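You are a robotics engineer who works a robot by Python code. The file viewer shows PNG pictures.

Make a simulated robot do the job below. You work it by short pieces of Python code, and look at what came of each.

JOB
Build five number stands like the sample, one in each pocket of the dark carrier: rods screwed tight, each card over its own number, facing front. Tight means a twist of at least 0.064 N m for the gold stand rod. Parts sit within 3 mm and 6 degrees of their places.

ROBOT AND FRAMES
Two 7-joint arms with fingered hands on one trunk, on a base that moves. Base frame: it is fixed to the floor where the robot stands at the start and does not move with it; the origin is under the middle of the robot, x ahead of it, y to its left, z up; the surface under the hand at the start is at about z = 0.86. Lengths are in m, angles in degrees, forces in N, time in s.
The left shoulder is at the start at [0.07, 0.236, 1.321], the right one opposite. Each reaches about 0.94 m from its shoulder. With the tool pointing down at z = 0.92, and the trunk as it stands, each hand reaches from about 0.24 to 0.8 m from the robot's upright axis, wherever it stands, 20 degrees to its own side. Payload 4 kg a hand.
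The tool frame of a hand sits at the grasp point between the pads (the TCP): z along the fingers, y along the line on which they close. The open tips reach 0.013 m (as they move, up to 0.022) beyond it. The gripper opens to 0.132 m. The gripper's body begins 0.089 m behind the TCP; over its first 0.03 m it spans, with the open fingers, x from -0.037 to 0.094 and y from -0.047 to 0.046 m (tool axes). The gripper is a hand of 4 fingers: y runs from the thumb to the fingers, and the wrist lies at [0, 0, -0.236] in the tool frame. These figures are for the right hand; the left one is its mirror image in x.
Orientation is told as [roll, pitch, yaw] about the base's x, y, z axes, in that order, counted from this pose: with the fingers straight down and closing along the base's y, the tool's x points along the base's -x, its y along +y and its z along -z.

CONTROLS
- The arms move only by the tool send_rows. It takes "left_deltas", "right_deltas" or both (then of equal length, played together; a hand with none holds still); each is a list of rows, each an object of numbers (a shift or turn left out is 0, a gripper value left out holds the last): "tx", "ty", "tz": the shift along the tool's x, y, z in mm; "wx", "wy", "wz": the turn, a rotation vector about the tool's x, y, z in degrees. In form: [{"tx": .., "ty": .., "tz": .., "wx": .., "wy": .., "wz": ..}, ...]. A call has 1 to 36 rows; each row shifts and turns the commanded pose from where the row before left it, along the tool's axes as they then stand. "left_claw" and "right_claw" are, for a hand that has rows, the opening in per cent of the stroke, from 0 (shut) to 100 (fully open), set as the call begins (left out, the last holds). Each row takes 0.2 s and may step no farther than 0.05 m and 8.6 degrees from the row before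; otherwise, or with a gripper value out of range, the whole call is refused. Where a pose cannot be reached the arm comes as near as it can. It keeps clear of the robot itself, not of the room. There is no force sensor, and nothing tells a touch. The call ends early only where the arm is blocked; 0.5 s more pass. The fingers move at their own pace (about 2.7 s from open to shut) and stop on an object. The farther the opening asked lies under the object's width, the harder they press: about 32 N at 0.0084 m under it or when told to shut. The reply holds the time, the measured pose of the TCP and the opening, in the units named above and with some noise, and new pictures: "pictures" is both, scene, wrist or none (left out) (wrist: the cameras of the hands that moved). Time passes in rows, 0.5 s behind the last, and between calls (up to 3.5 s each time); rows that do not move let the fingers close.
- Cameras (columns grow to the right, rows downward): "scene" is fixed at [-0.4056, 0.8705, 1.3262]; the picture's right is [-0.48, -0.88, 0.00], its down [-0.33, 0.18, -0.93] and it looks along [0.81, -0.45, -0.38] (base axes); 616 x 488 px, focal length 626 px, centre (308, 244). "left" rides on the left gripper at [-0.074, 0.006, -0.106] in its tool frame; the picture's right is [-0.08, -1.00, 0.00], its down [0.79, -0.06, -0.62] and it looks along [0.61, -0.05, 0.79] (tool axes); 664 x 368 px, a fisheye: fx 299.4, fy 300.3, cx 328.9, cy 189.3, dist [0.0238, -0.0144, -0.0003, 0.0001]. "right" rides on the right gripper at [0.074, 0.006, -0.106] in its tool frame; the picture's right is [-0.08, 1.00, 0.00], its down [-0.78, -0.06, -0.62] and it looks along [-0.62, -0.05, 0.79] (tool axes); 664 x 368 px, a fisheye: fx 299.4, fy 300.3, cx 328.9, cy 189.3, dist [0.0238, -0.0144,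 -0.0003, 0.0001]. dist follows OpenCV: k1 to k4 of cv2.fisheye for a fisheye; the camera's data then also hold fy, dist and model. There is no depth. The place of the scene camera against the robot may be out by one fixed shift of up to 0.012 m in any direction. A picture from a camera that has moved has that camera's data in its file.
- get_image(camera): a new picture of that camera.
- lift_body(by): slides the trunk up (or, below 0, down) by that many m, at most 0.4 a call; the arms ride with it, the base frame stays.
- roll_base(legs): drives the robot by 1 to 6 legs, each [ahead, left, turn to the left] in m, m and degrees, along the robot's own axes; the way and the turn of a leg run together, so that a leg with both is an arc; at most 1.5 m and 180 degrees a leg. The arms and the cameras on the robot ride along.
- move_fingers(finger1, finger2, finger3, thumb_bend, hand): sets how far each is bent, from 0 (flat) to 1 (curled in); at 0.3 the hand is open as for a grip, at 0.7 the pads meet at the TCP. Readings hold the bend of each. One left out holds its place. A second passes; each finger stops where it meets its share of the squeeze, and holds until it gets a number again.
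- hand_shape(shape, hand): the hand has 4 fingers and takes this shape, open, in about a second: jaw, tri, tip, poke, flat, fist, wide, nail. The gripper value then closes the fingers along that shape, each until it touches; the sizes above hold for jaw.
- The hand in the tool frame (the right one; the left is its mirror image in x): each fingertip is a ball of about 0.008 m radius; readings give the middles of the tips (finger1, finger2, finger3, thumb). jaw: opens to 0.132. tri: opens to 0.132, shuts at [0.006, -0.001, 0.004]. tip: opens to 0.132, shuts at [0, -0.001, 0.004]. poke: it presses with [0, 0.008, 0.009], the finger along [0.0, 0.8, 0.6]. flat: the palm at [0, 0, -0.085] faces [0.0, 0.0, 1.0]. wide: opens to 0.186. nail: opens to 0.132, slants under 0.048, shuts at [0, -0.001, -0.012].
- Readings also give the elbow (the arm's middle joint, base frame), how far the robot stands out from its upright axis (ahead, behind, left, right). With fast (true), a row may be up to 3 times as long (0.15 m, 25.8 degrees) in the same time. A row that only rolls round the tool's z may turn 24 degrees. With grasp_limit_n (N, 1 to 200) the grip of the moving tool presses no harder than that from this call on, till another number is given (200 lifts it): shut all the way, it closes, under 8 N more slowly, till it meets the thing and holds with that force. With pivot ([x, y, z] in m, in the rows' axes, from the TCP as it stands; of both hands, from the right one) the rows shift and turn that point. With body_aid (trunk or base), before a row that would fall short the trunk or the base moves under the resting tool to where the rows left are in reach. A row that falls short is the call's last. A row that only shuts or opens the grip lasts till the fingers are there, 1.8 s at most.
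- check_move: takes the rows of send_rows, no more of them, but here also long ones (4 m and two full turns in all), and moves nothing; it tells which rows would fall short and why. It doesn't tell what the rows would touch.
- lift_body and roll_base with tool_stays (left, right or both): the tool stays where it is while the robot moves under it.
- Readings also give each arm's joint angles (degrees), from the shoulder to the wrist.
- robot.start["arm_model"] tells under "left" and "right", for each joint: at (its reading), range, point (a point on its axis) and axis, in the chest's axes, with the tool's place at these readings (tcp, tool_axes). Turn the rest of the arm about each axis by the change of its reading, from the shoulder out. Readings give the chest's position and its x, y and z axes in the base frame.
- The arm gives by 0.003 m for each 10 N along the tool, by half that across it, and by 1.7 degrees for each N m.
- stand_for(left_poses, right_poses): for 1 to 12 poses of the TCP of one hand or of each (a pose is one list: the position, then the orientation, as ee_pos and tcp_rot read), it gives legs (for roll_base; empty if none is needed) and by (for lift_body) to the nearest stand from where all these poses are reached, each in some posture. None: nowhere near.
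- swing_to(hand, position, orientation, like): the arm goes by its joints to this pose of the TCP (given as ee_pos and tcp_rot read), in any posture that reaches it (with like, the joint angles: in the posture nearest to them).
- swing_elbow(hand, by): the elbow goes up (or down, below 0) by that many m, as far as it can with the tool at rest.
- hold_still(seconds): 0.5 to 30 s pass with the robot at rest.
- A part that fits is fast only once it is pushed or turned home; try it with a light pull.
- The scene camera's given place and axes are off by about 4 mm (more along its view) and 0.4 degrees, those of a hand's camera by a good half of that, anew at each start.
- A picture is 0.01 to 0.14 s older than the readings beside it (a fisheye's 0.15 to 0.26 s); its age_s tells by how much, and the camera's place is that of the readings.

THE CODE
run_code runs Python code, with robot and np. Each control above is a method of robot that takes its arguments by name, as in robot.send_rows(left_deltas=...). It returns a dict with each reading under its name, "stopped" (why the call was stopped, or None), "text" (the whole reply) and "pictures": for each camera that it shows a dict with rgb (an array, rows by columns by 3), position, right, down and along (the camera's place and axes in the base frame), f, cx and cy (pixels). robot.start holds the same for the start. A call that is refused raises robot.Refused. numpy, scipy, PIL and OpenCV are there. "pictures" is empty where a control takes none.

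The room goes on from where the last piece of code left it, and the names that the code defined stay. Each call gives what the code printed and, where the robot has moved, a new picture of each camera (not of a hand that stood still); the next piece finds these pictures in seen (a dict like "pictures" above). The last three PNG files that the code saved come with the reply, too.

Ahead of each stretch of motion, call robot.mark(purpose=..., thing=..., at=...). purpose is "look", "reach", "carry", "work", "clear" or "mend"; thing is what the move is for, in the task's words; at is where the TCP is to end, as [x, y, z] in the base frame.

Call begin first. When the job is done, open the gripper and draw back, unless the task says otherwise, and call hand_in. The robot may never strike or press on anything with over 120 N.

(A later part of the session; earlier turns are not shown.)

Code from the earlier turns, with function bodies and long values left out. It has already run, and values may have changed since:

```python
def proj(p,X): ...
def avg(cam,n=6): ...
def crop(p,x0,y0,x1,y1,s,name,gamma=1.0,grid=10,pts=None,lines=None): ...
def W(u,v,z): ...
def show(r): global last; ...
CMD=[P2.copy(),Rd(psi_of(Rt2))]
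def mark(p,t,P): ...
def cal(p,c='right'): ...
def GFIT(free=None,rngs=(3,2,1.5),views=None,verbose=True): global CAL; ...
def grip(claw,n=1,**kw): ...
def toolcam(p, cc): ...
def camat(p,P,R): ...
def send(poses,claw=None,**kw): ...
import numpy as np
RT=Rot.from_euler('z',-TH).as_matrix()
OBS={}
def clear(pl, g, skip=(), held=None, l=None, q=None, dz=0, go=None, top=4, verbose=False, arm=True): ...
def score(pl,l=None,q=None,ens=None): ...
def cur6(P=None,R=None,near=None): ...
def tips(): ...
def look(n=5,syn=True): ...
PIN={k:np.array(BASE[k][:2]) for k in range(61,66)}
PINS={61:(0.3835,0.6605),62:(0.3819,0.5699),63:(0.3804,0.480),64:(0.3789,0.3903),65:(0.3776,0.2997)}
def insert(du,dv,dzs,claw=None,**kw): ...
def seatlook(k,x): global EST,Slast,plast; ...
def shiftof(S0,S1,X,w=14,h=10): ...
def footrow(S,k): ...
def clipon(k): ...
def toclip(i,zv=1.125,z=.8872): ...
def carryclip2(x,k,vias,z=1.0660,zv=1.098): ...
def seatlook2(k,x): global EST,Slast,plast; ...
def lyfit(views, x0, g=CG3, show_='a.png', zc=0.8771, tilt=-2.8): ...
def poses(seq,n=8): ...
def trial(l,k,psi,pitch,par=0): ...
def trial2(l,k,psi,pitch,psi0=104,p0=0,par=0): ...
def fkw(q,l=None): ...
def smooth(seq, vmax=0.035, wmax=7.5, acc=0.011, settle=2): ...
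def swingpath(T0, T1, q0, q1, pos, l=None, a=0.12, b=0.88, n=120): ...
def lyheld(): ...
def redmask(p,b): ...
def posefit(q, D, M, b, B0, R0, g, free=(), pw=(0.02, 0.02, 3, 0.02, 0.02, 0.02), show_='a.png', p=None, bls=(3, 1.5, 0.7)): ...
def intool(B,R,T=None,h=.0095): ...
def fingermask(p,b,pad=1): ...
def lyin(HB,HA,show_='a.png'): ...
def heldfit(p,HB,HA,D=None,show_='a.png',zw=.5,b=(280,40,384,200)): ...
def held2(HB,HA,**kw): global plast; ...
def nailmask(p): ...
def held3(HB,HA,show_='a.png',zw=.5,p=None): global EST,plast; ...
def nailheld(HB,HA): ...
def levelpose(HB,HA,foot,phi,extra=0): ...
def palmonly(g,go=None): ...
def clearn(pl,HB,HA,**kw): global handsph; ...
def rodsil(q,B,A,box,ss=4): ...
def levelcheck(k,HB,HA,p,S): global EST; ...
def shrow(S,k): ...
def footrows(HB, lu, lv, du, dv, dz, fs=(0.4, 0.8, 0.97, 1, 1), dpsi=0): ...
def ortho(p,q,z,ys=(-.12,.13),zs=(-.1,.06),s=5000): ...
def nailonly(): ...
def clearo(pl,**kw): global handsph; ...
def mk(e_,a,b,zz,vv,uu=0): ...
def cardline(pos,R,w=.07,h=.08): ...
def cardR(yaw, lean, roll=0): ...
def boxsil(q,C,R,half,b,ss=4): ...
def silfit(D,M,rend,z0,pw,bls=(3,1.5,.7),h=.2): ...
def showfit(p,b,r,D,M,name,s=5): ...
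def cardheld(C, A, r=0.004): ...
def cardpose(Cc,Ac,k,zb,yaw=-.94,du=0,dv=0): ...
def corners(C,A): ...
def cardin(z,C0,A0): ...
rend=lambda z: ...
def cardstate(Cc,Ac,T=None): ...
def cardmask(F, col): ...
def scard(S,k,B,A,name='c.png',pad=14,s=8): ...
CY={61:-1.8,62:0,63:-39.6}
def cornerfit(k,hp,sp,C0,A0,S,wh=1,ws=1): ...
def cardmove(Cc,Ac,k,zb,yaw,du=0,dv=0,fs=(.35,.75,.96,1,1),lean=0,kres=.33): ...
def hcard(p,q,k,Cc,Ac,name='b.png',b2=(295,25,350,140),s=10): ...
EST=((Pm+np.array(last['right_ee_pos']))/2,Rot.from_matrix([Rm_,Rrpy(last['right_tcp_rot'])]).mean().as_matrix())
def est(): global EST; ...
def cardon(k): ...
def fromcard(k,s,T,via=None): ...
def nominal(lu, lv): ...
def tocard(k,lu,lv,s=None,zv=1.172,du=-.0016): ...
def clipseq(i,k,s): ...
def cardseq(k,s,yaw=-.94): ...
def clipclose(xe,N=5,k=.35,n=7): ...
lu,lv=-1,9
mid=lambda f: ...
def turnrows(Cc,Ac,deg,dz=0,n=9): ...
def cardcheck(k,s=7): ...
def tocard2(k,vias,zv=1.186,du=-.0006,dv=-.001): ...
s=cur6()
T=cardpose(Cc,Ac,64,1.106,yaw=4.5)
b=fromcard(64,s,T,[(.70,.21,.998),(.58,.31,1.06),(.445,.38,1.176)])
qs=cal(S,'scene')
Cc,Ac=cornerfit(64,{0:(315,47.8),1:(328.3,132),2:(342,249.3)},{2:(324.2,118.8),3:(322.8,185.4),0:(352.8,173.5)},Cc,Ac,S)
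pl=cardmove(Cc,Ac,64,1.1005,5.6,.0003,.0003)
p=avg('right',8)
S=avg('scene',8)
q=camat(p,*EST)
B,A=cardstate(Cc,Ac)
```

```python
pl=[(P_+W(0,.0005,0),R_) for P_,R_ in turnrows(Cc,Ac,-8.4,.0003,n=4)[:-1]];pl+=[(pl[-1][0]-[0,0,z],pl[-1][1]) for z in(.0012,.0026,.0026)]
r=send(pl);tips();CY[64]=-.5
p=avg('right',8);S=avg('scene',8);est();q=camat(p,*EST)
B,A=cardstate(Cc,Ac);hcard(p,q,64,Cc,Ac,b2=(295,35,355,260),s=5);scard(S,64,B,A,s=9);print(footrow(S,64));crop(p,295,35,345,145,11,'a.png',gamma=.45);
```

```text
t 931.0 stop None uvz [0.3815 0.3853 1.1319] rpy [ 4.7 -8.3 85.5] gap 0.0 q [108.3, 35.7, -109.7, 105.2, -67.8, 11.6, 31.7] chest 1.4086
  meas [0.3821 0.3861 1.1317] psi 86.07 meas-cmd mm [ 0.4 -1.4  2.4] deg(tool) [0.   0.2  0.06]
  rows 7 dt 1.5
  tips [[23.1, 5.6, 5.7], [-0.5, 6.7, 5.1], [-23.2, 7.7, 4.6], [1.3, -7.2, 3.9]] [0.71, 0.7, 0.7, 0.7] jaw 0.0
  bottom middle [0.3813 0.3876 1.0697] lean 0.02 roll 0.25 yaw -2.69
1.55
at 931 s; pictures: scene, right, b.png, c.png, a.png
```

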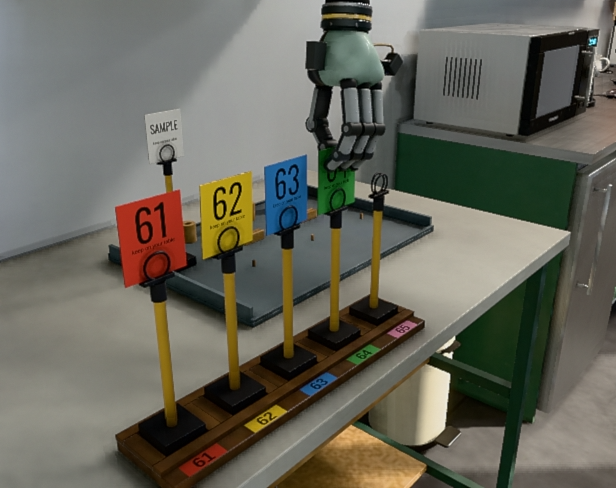

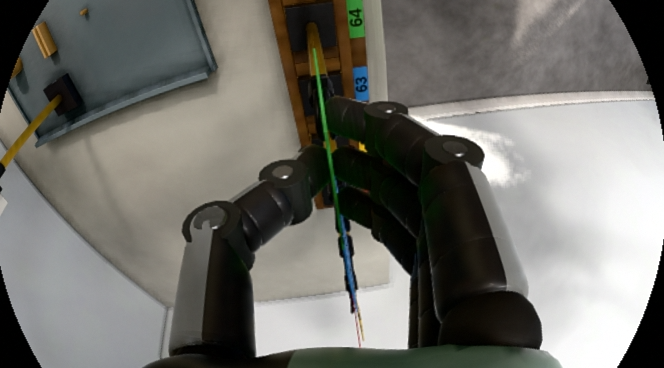

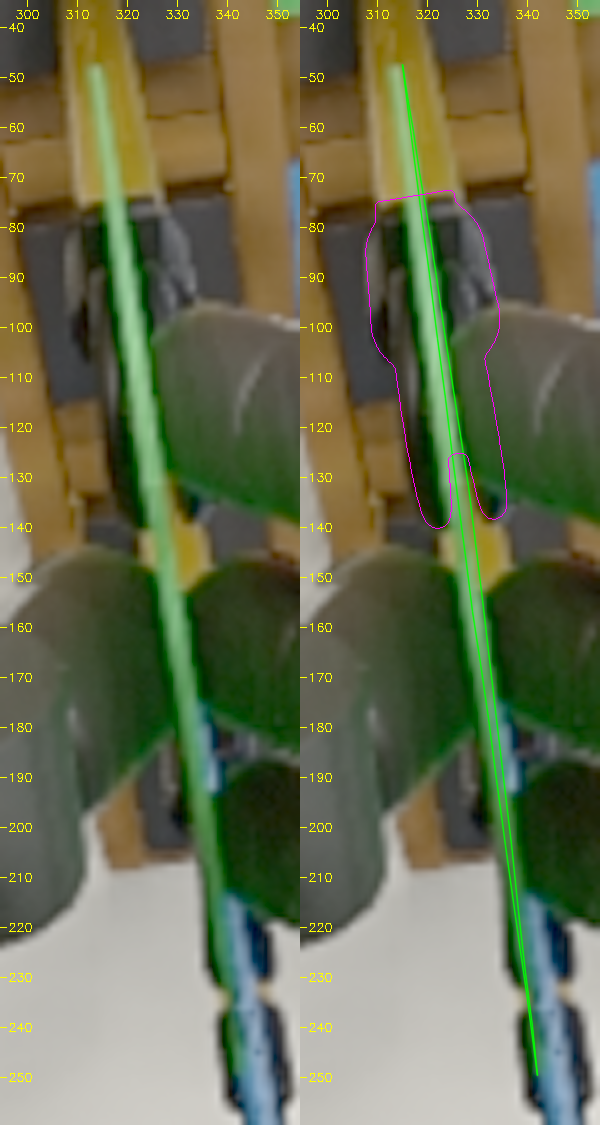

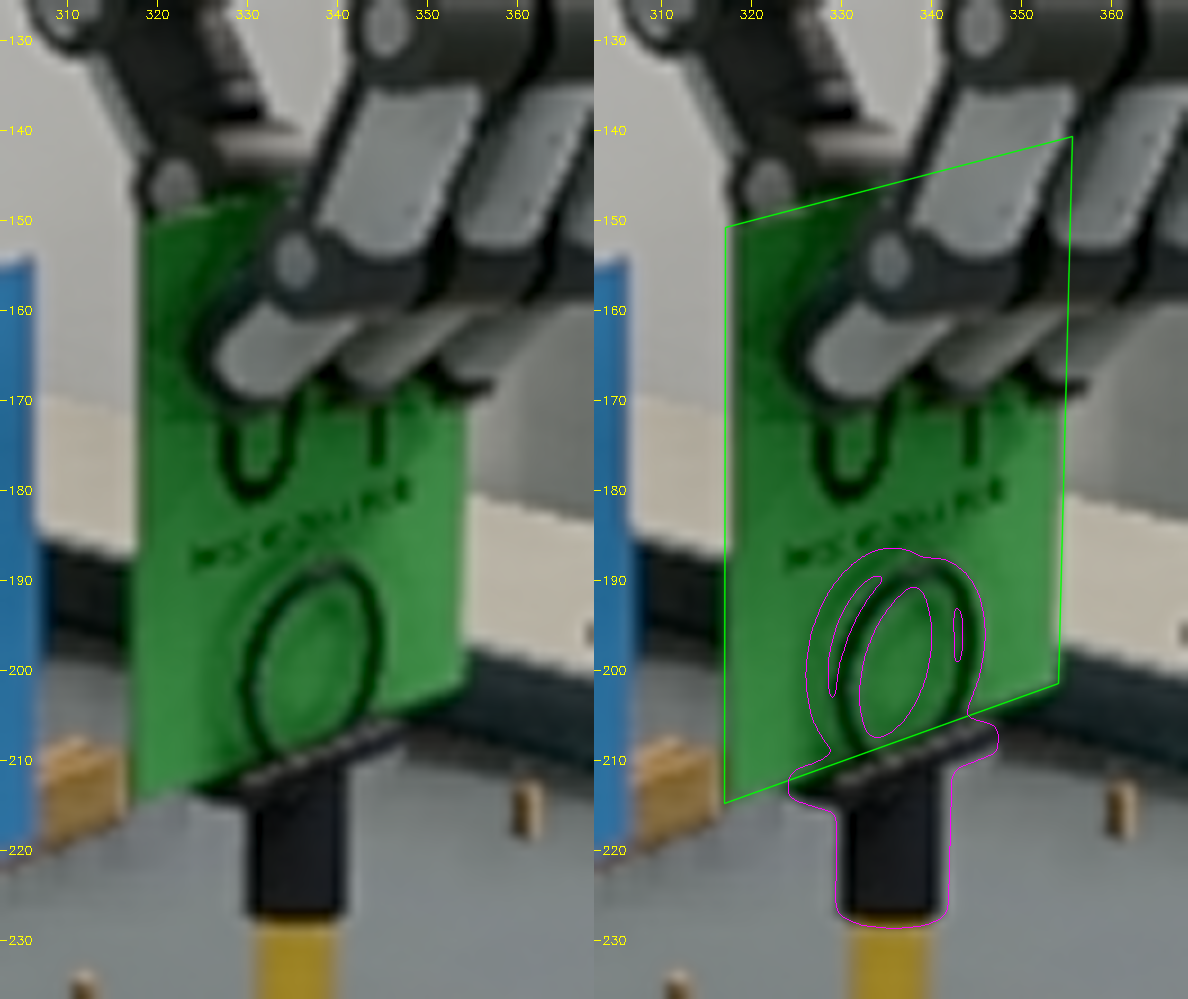

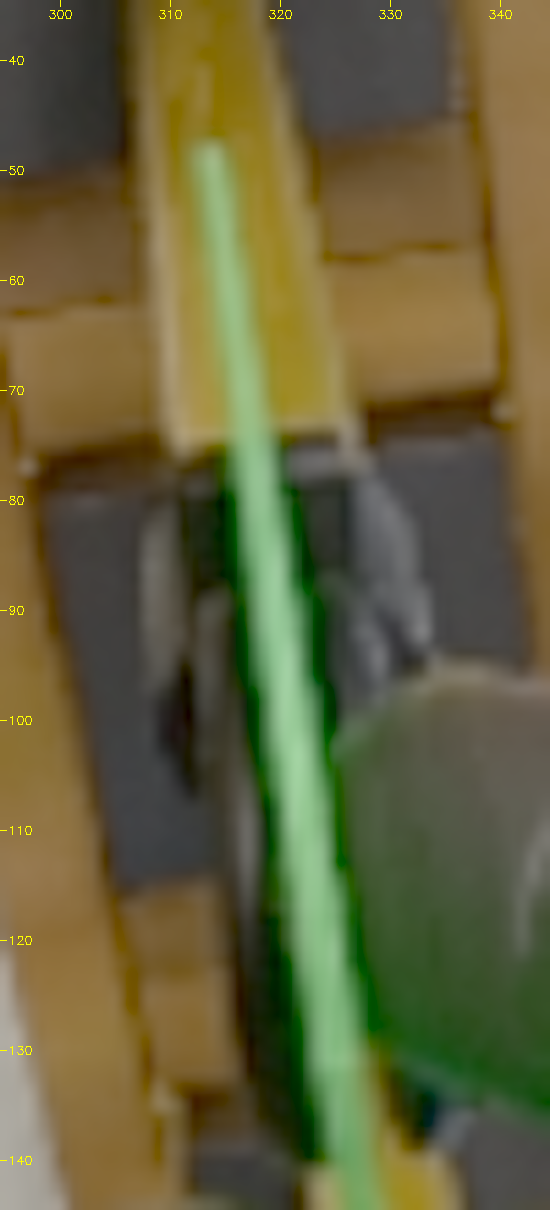

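```python
mark('clear','card 64',CMD[0]+[0,0,.05])
r=insert(0,0,[-.001,-.0015,-.0015,-.0015],22);tips();cardon(64);clipon(64)
p=avg('right',8);S=avg('scene',8);est();q=camat(p,*EST);cardcheck(64,9)
a,e=tocard2(65,[(.457,.355,1.168),(.59,.17,1.03)],du=.0004);Q=clear([tuple(CMD)]+a,.028,skip=('card65',),top=6);print(score(a),len(a),Q[:,1].max());clear(a[3:-4],.028,arm=False)
```

```text
t 932.3 stop None uvz [0.3822 0.3872 1.1326] rpy [ 4.7 -8.3 85.5] gap 0.0252 q [108.2, 35.6, -109.7, 105.1, -67.8, 11.6, 31.7] chest 1.4085
  meas [0.3814 0.3877 1.1296] psi 86.11 meas-cmd mm [-0.3  0.1 -1.2] deg(tool) [-0.04  0.31  0.03]
  rows 4 dt 1.3
  tips [[23.2, 19.8, 5.0], [-0.2, 22.4, 5.1], [-23.2, 22.7, 4.9], [0.3, -20.8, 3.1]] [0.63, 0.62, 0.62, 0.63] jaw 0.0252
  model0: err 0 margin 13 (j5) elbow z 1.366..1.519 end [ 0.477 -0.112  1.366] [  82   65 -125   44  -49   34  -52] dq 10
  model1: err 0 margin 15 (j5) elbow z 1.359..1.528 end [ 0.477 -0.111  1.359] [  79   65 -119   42  -53   32  -55] dq 11
  gaps: C64 8 (f3 at [0.382 0.387 1.135]); K64r 24 (thumb at [0.382 0.388 1.131]); C63 26 (f3 at [0.382 0.388 1.131]); traywallR 30 (f1 at [ 0.745 -0.04   0.932]); block65 33 (f1 at [ 0.745 -0.04   0.932]); shelf 35 (arm at [0.519 0.268 1.103])
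(array([0.0355, 0.0356, 0.0344]), array([12.9415, 15.2725, 13.1251]), array([0.0001, 0.    , 0.    ]), array([1.3656, 1.3594, 1.3599])) 25 76.00356228308024
  gaps: card65 9 (thumb at [ 0.744 -0.04   0.956]); C64 14 (f1 at [0.415 0.372 1.177]); C63 41 (f3 at [0.396 0.38  1.181]); traywallR 43 (f1 at [ 0.745 -0.04   0.95 ]); shelf 94 (wrist at [0.463 0.343 1.159])
at 932 s; pictures: scene, right, b.png, c.png
```

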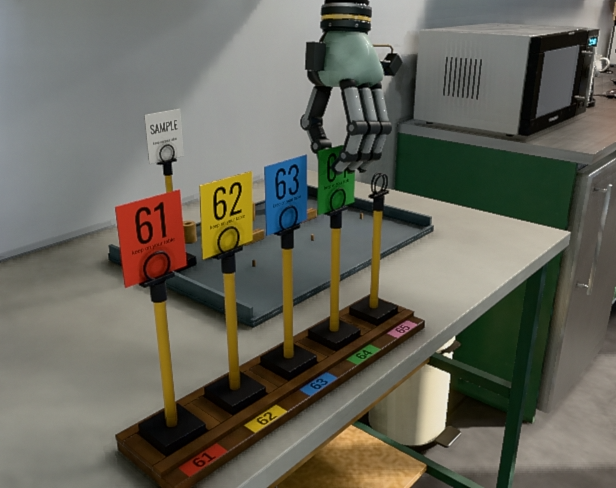

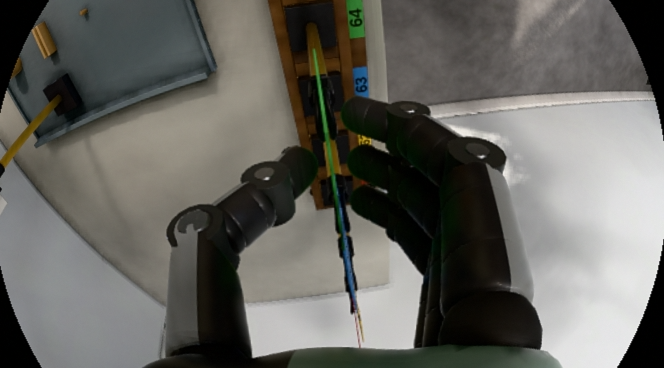

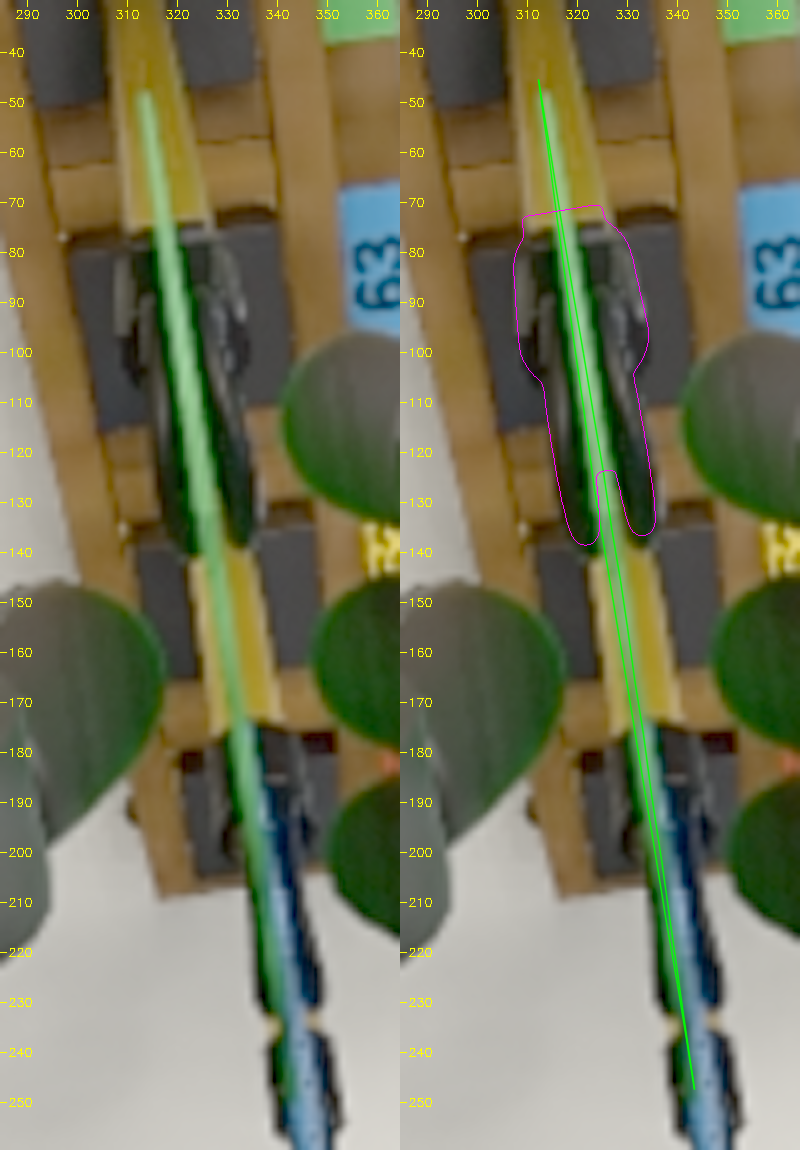

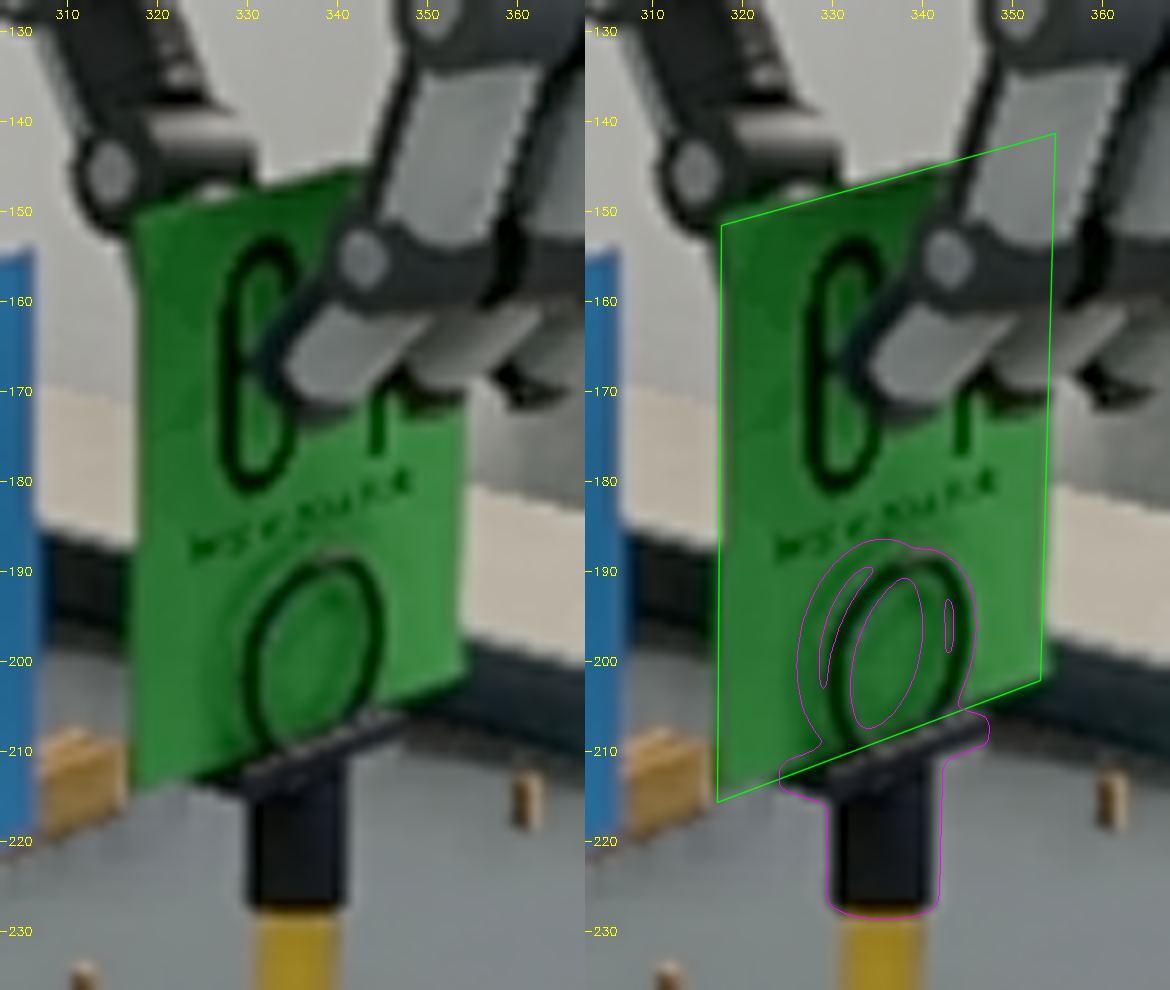

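```python
mark('reach','card 65',a[-1][0])
r=send(a);tips()
p,q=look(8);crop(p,280,30,360,260,5,'a.png',gamma=.8);
```

```text
t 938.0 stop None uvz [ 0.7451 -0.0417  0.9321] rpy [ 0.9 -9.1 90.9] gap 0.0294 q [79.9, 64.8, -122.0, 43.1, -50.9, 33.2, -53.7] chest 1.411
  meas [ 0.7461 -0.0394  0.9325] psi 90.83 meas-cmd mm [0.7 0.9 0. ] deg(tool) [ 0.15 -0.12  0.01]
  rows 25 dt 5.7
  tips [[23.7, 22.6, 4.7], [-0.2, 22.4, 5.1], [-23.1, 23.2, 5.2], [-0.1, -24.2, 3.0]] [0.61, 0.62, 0.61, 0.61] jaw 0.0294
at 938 s; pictures: scene, right, a.png
```

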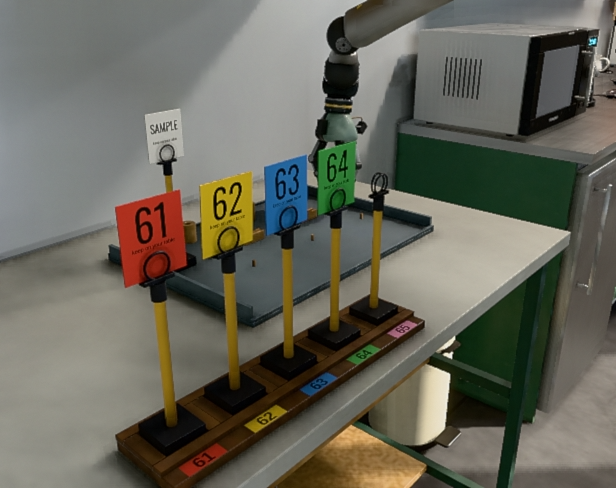

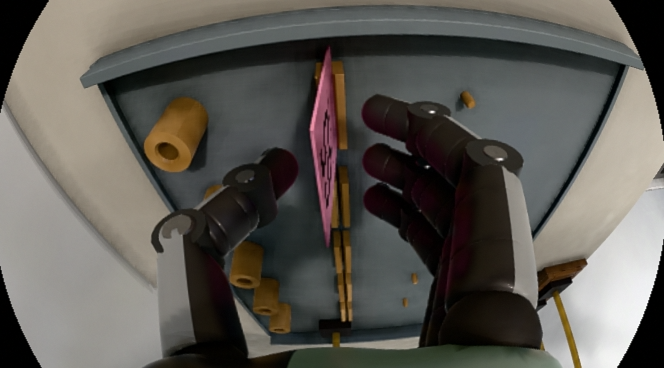

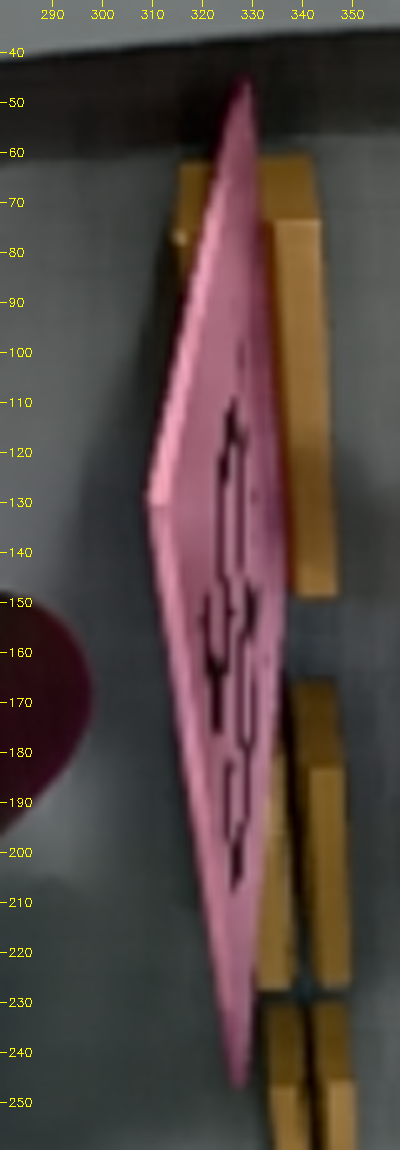

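```python
r=grip(0,2,grasp_limit_n=10);tips();p,q=look(6);crop(p,280,30,360,260,5,'a.png',gamma=.8)
yp=1000*(last['right_fingertips'][1][1]+last['right_fingertips'][3][1])/2;print(yp)
Cc,Ac=nominal(lu,lv);Cc=Cc+[0,(yp+3.2)*.0008,.0003]
T=cardpose(Cc,Ac,65,1.106,yaw=-1.2);s=cur6();print(np.round(cur6(*T),4))
b=fromcard(65,s,T,[(.70,-.01,.998),(.575,.19,1.055),(.445,.288,1.176)])
Q=clear([tuple(CMD)]+b,.002,skip=('card65','block65','trayfloor','table'),held=cardheld(Cc,Ac),top=6);print(score(b),len(b))
```

```text
t 939.9 stop None uvz [ 0.7449 -0.0418  0.9321] rpy [ 0.8 -9.1 90.8] gap 0.0001 q [79.9, 64.8, -122.0, 43.1, -51.0, 33.2, -53.6] chest 1.411
  meas [ 0.7458 -0.0396  0.9324] psi 90.79 meas-cmd mm [ 0.4  0.8 -0. ] deg(tool) [ 0.1  -0.09  0.09]
  rows 2 dt 1.9
  tips [[22.8, 5.7, 4.8], [-0.4, 4.7, 5.5], [-23.3, 5.5, 4.5], [-0.2, -9.2, 3.1]] [0.71, 0.71, 0.71, 0.69] jaw 0.0001
-2.25
[ 0.3777  0.2977  1.1696 89.3991 -4.1795  9.0711]
  model0: err 0 margin 8 (j5) elbow z 1.363..1.509 end [ 0.478 -0.026  1.509] [ 116   49 -110  121  -71   13   31] dq 10
  model1: err 0 margin 12 (j5) elbow z 1.364..1.513 end [ 0.477 -0.026  1.513] [ 117   49 -111  122  -71   14   31] dq 10
  gaps: K65r 8 (HELD at [0.378 0.298 1.17 ]); traywallR 14 (HELD at [ 0.745 -0.04   0.932]); C64 18 (HELD at [0.378 0.298 1.17 ]); block63 18 (HELD at [ 0.745 -0.04   0.936]); shelf 34 (arm at [0.465 0.273 1.157]); K65s 37 (HELD at [0.378 0.298 1.17 ])
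(array([0.0339, 0.0356, 0.0363]), array([ 7.6717, 11.5375, 12.6383]), array([0.0001, 0.    , 0.    ]), array([1.5093, 1.5126, 1.5135])) 23
at 940 s; pictures: scene, right, a.png
```

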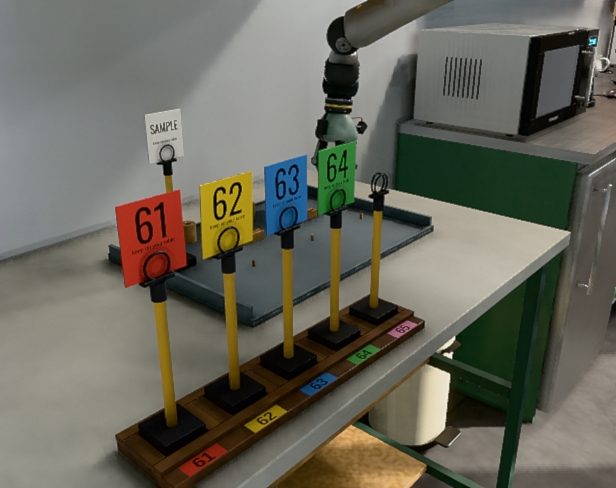

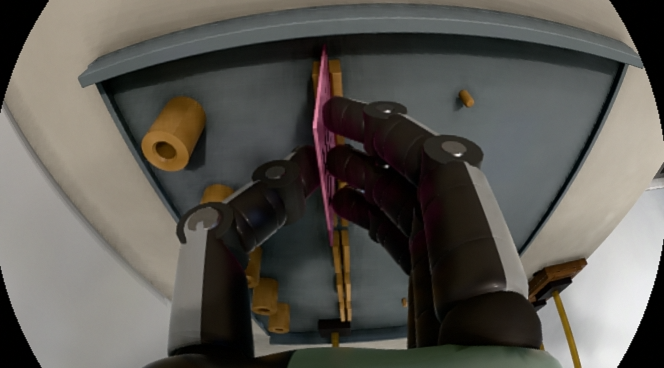

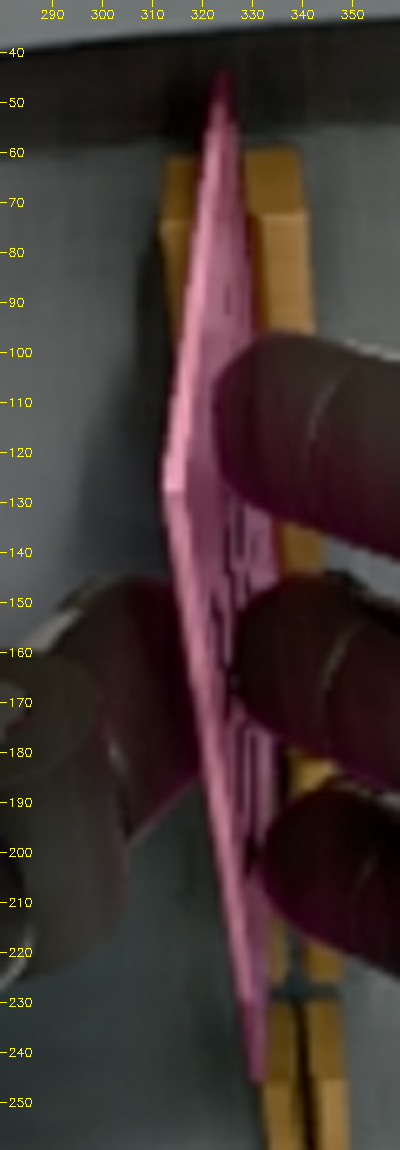

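```python
mark('carry','card 65',T[0]-[0,0,.037])
r=send(b);tips();OBS.pop('card65')
p,q=look(8);S=avg('scene',8)
B,A=cardstate(Cc,Ac);hcard(p,q,65,Cc,Ac,b2=(290,30,355,260),s=5);scard(S,65,B,A,s=9);crop(p,295,35,345,145,11,'a.png',gamma=.6);
```

```text
t 944.9 stop None uvz [0.3766 0.2979 1.1706] rpy [ 4.3 -9.  89.5] gap 0.0001 q [117.7, 49.4, -111.7, 122.0, -70.1, 14.2, 30.6] chest 1.4089
  meas [0.3766 0.3001 1.1693] psi 90.09 meas-cmd mm [-1.   2.4 -0.3] deg(tool) [-0.04 -0.   -0.35]
  rows 23 dt 5.0
  tips [[23.4, 3.9, 5.8], [-0.4, 4.5, 5.8], [-23.3, 5.5, 4.5], [-0.2, -9.2, 3.1]] [0.71, 0.71, 0.71, 0.69] jaw 0.0001
  bottom middle [0.3785 0.2999 1.1064] lean -0.01 roll -0.01 yaw -0.81
at 945 s; pictures: scene, right, b.png, c.png, a.png
```

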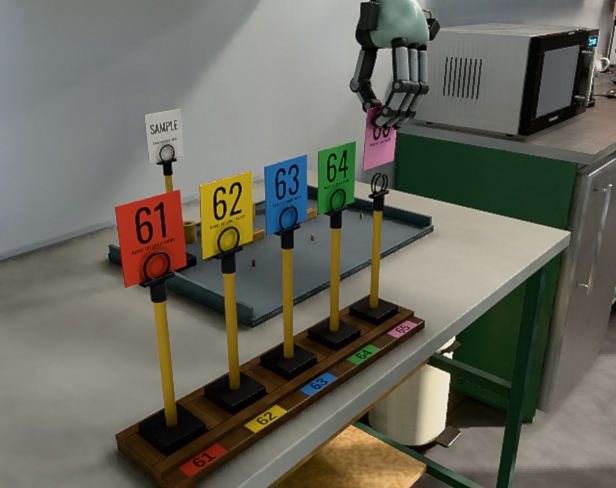

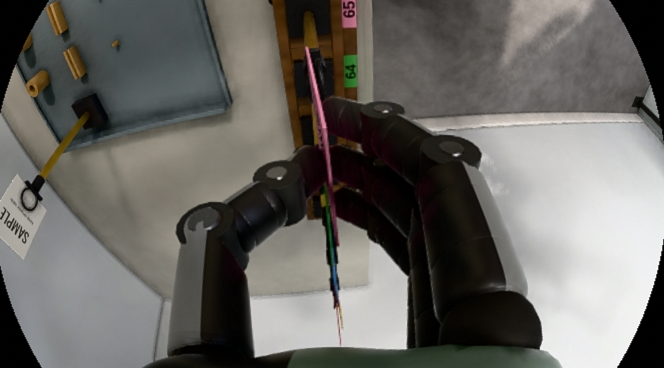

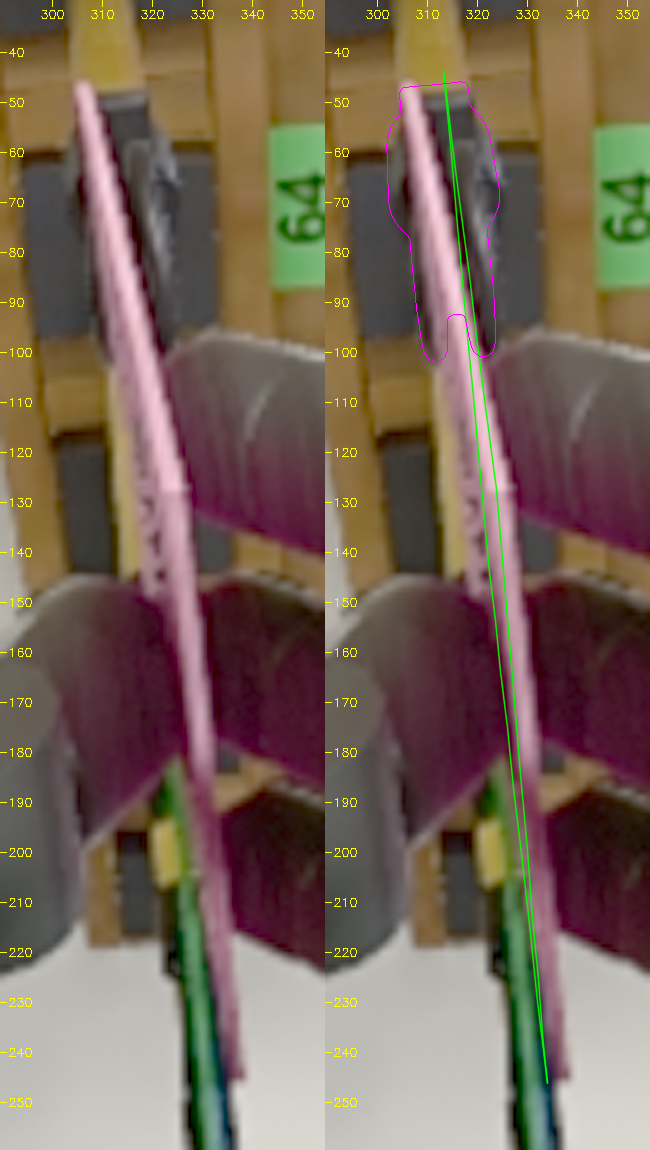

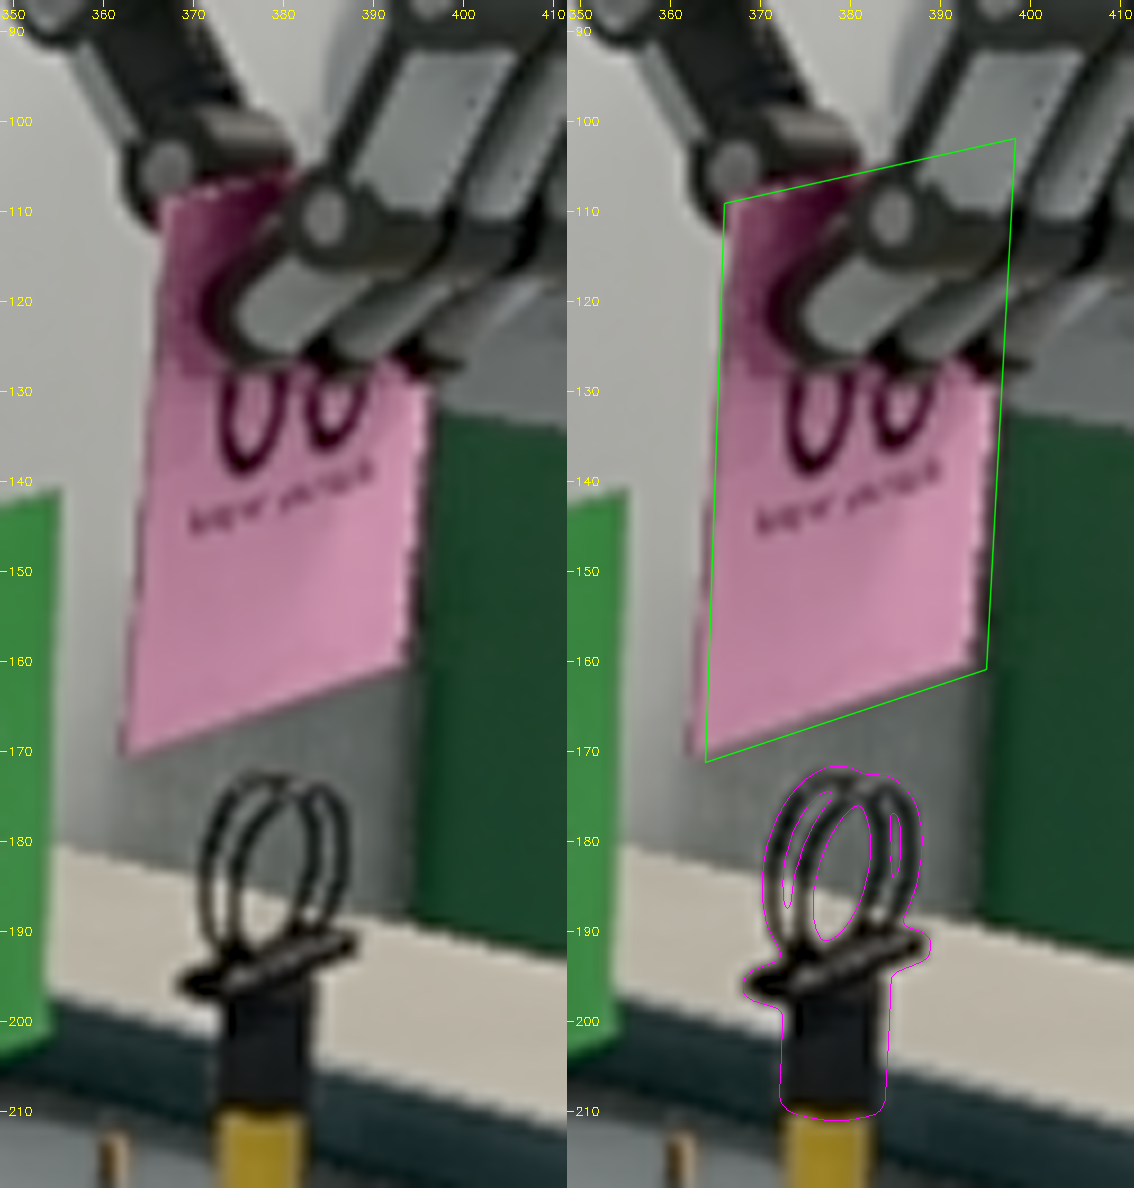

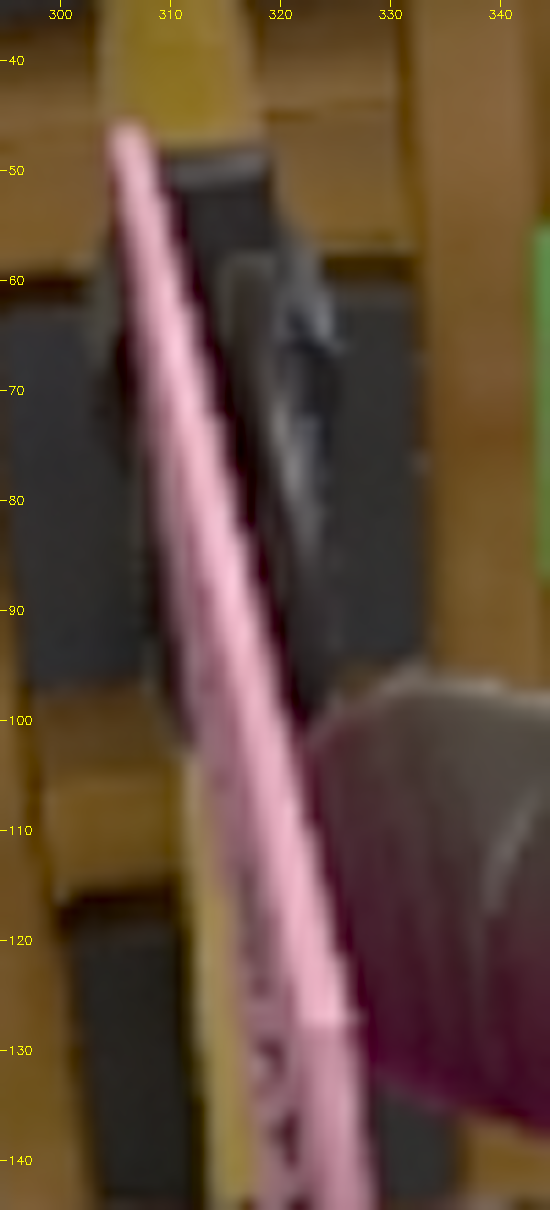

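```python
Cc,Ac=cornerfit(65,{0:(306,45.7),1:(324.3,127.6),2:(337,245.4)},{2:(366.6,108.5),3:(362.3,170.8),0:(393.5,160.4)},Cc,Ac,S)
B,A=cardstate(Cc,Ac);print(PIN[65])
pl=cardmove(Cc,Ac,65,1.1005,-.8,-.0004,0);print(np.round(cur6(*pl[-1]),4))
r=send(pl)
p,q=look(8);S=avg('scene',8)
B,A=cardstate(Cc,Ac);hcard(p,q,65,Cc,Ac,b2=(290,30,345,140),s=10);scard(S,65,B,A,s=9);
```

```text
z [-0.42 -0.3   0.48  0.09 -2.91  1.12  0.76] res [ 0.1 -0.4 -0.  -0.   0.   0.3  0.2  0.5 -0.2 -0.2 -1.  -0.2]
  bottom middle [0.3817 0.3004 1.106 ] lean -2.92 roll -0.09 yaw 0.32
[0.3795 0.2985]
[ 0.3782  0.296   1.1643 88.167  -6.918   9.131 ]
t 946.8 stop None uvz [0.3787 0.2935 1.1636] rpy [ 7.  -9.  87.7] gap 0.0001 q [116.5, 51.0, -111.8, 121.0, -69.3, 15.4, 29.9] chest 1.4089
  meas [0.3786 0.2959 1.1643] psi 88.68 meas-cmd mm [ 0.3 -0.   0. ] deg(tool) [ 0.35 -0.02 -0.01]
  rows 5 dt 1.9
  bottom middle [0.3808 0.296  1.0998] lean -0.3 roll -0.04 yaw -1.07
at 947 s; pictures: scene, right, b.png, c.png
```

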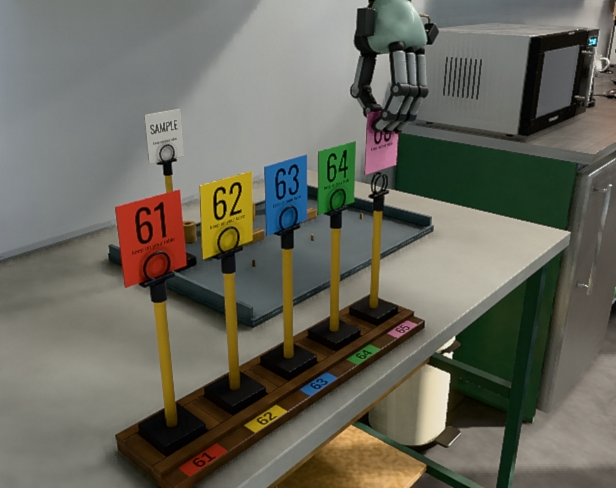

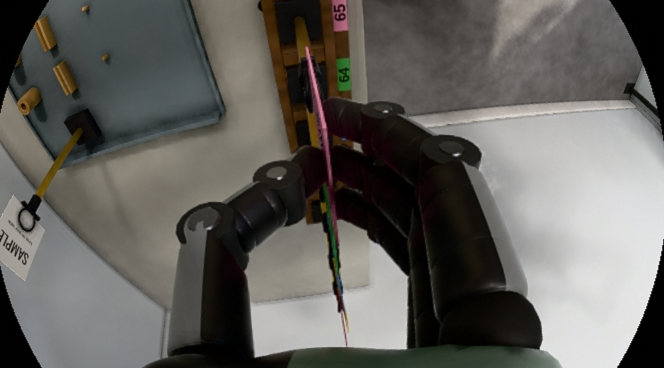

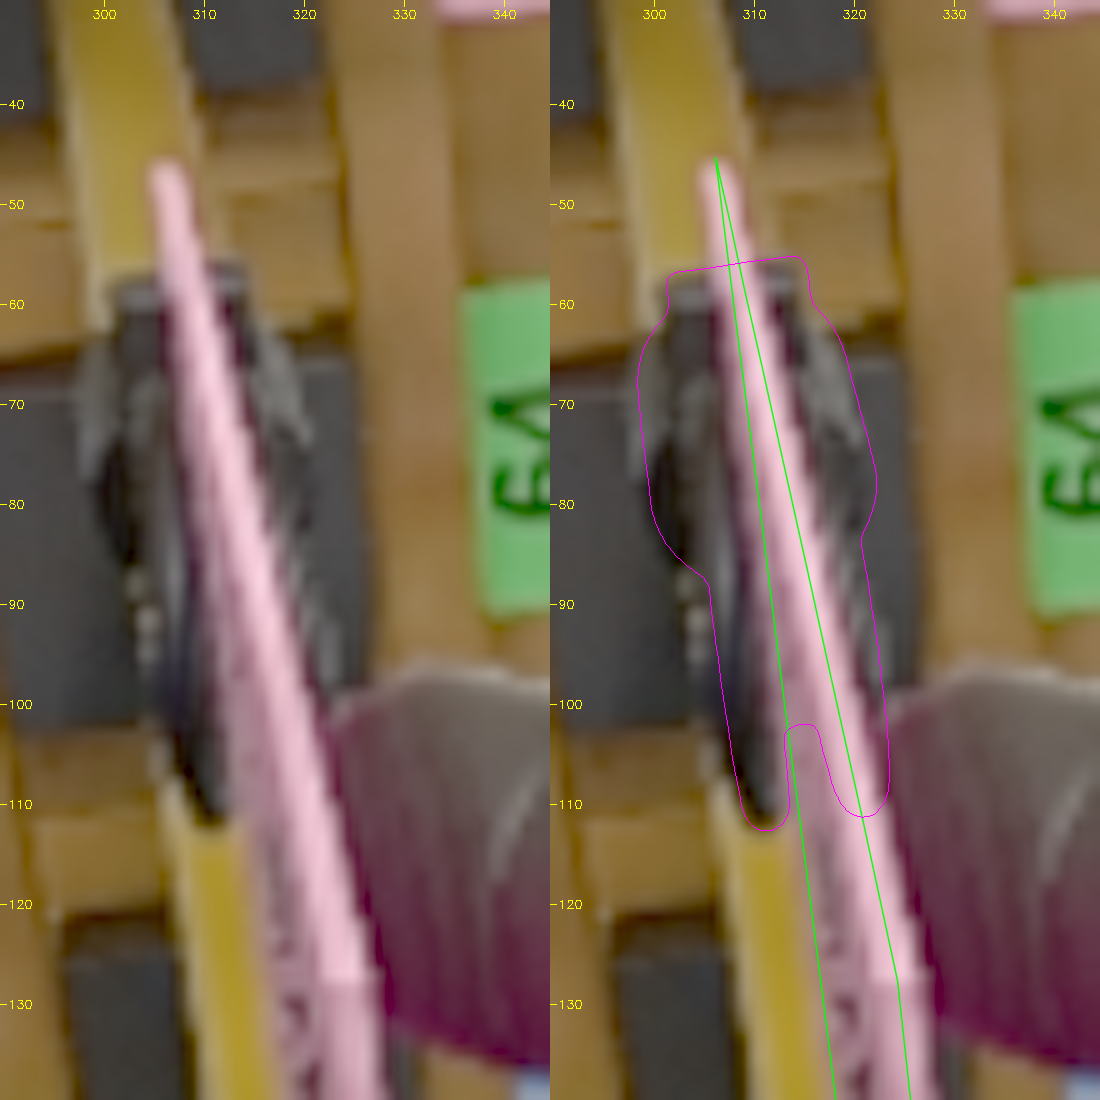

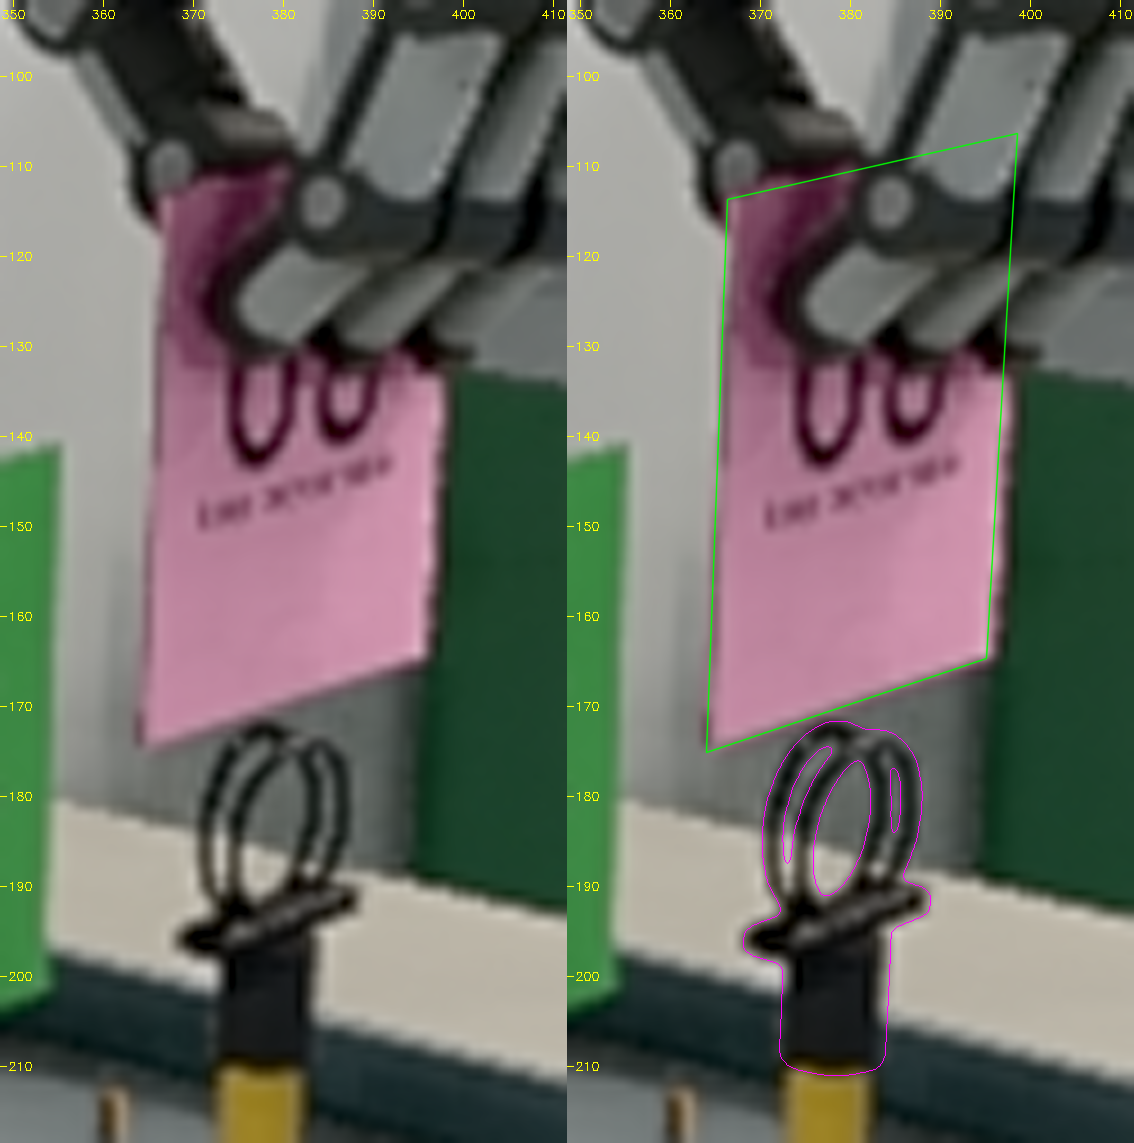

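```python
mark('work','card 65',CMD[0]-[0,0,.031])
r=insert(-.0010,.0023,[.0005,.004,.010,.017,.023,.028,.0305,.032,.032]);tips()
p=avg('right',8);S=avg('scene',8);est();q=camat(p,*EST)
B,A=cardstate(Cc,Ac);hcard(p,q,65,Cc,Ac,b2=(290,35,345,145),s=11);scard(S,65,B,A,s=9);print(footrow(S,65))
```

```text
t 948.7 stop None uvz [0.3783 0.2979 1.1325] rpy [ 7.  -9.  87.7] gap 0.0001 q [112.6, 50.4, -112.9, 120.4, -67.0, 11.4, 29.2] chest 1.4089
  meas [0.3792 0.2992 1.1334] psi 88.62 meas-cmd mm [1.9 1.4 1.2] deg(tool) [0.2  0.03 0.08]
  rows 9 dt 1.9
  tips [[23.4, 3.9, 5.8], [-0.4, 4.5, 5.8], [-23.3, 5.5, 4.5], [-0.2, -9.2, 3.1]] [0.71, 0.71, 0.71, 0.69] jaw 0.0001
  bottom middle [0.3809 0.2999 1.0688] lean -0.26 roll -0.02 yaw -1.1
1.55
at 949 s; pictures: scene, right, b.png, c.png
```

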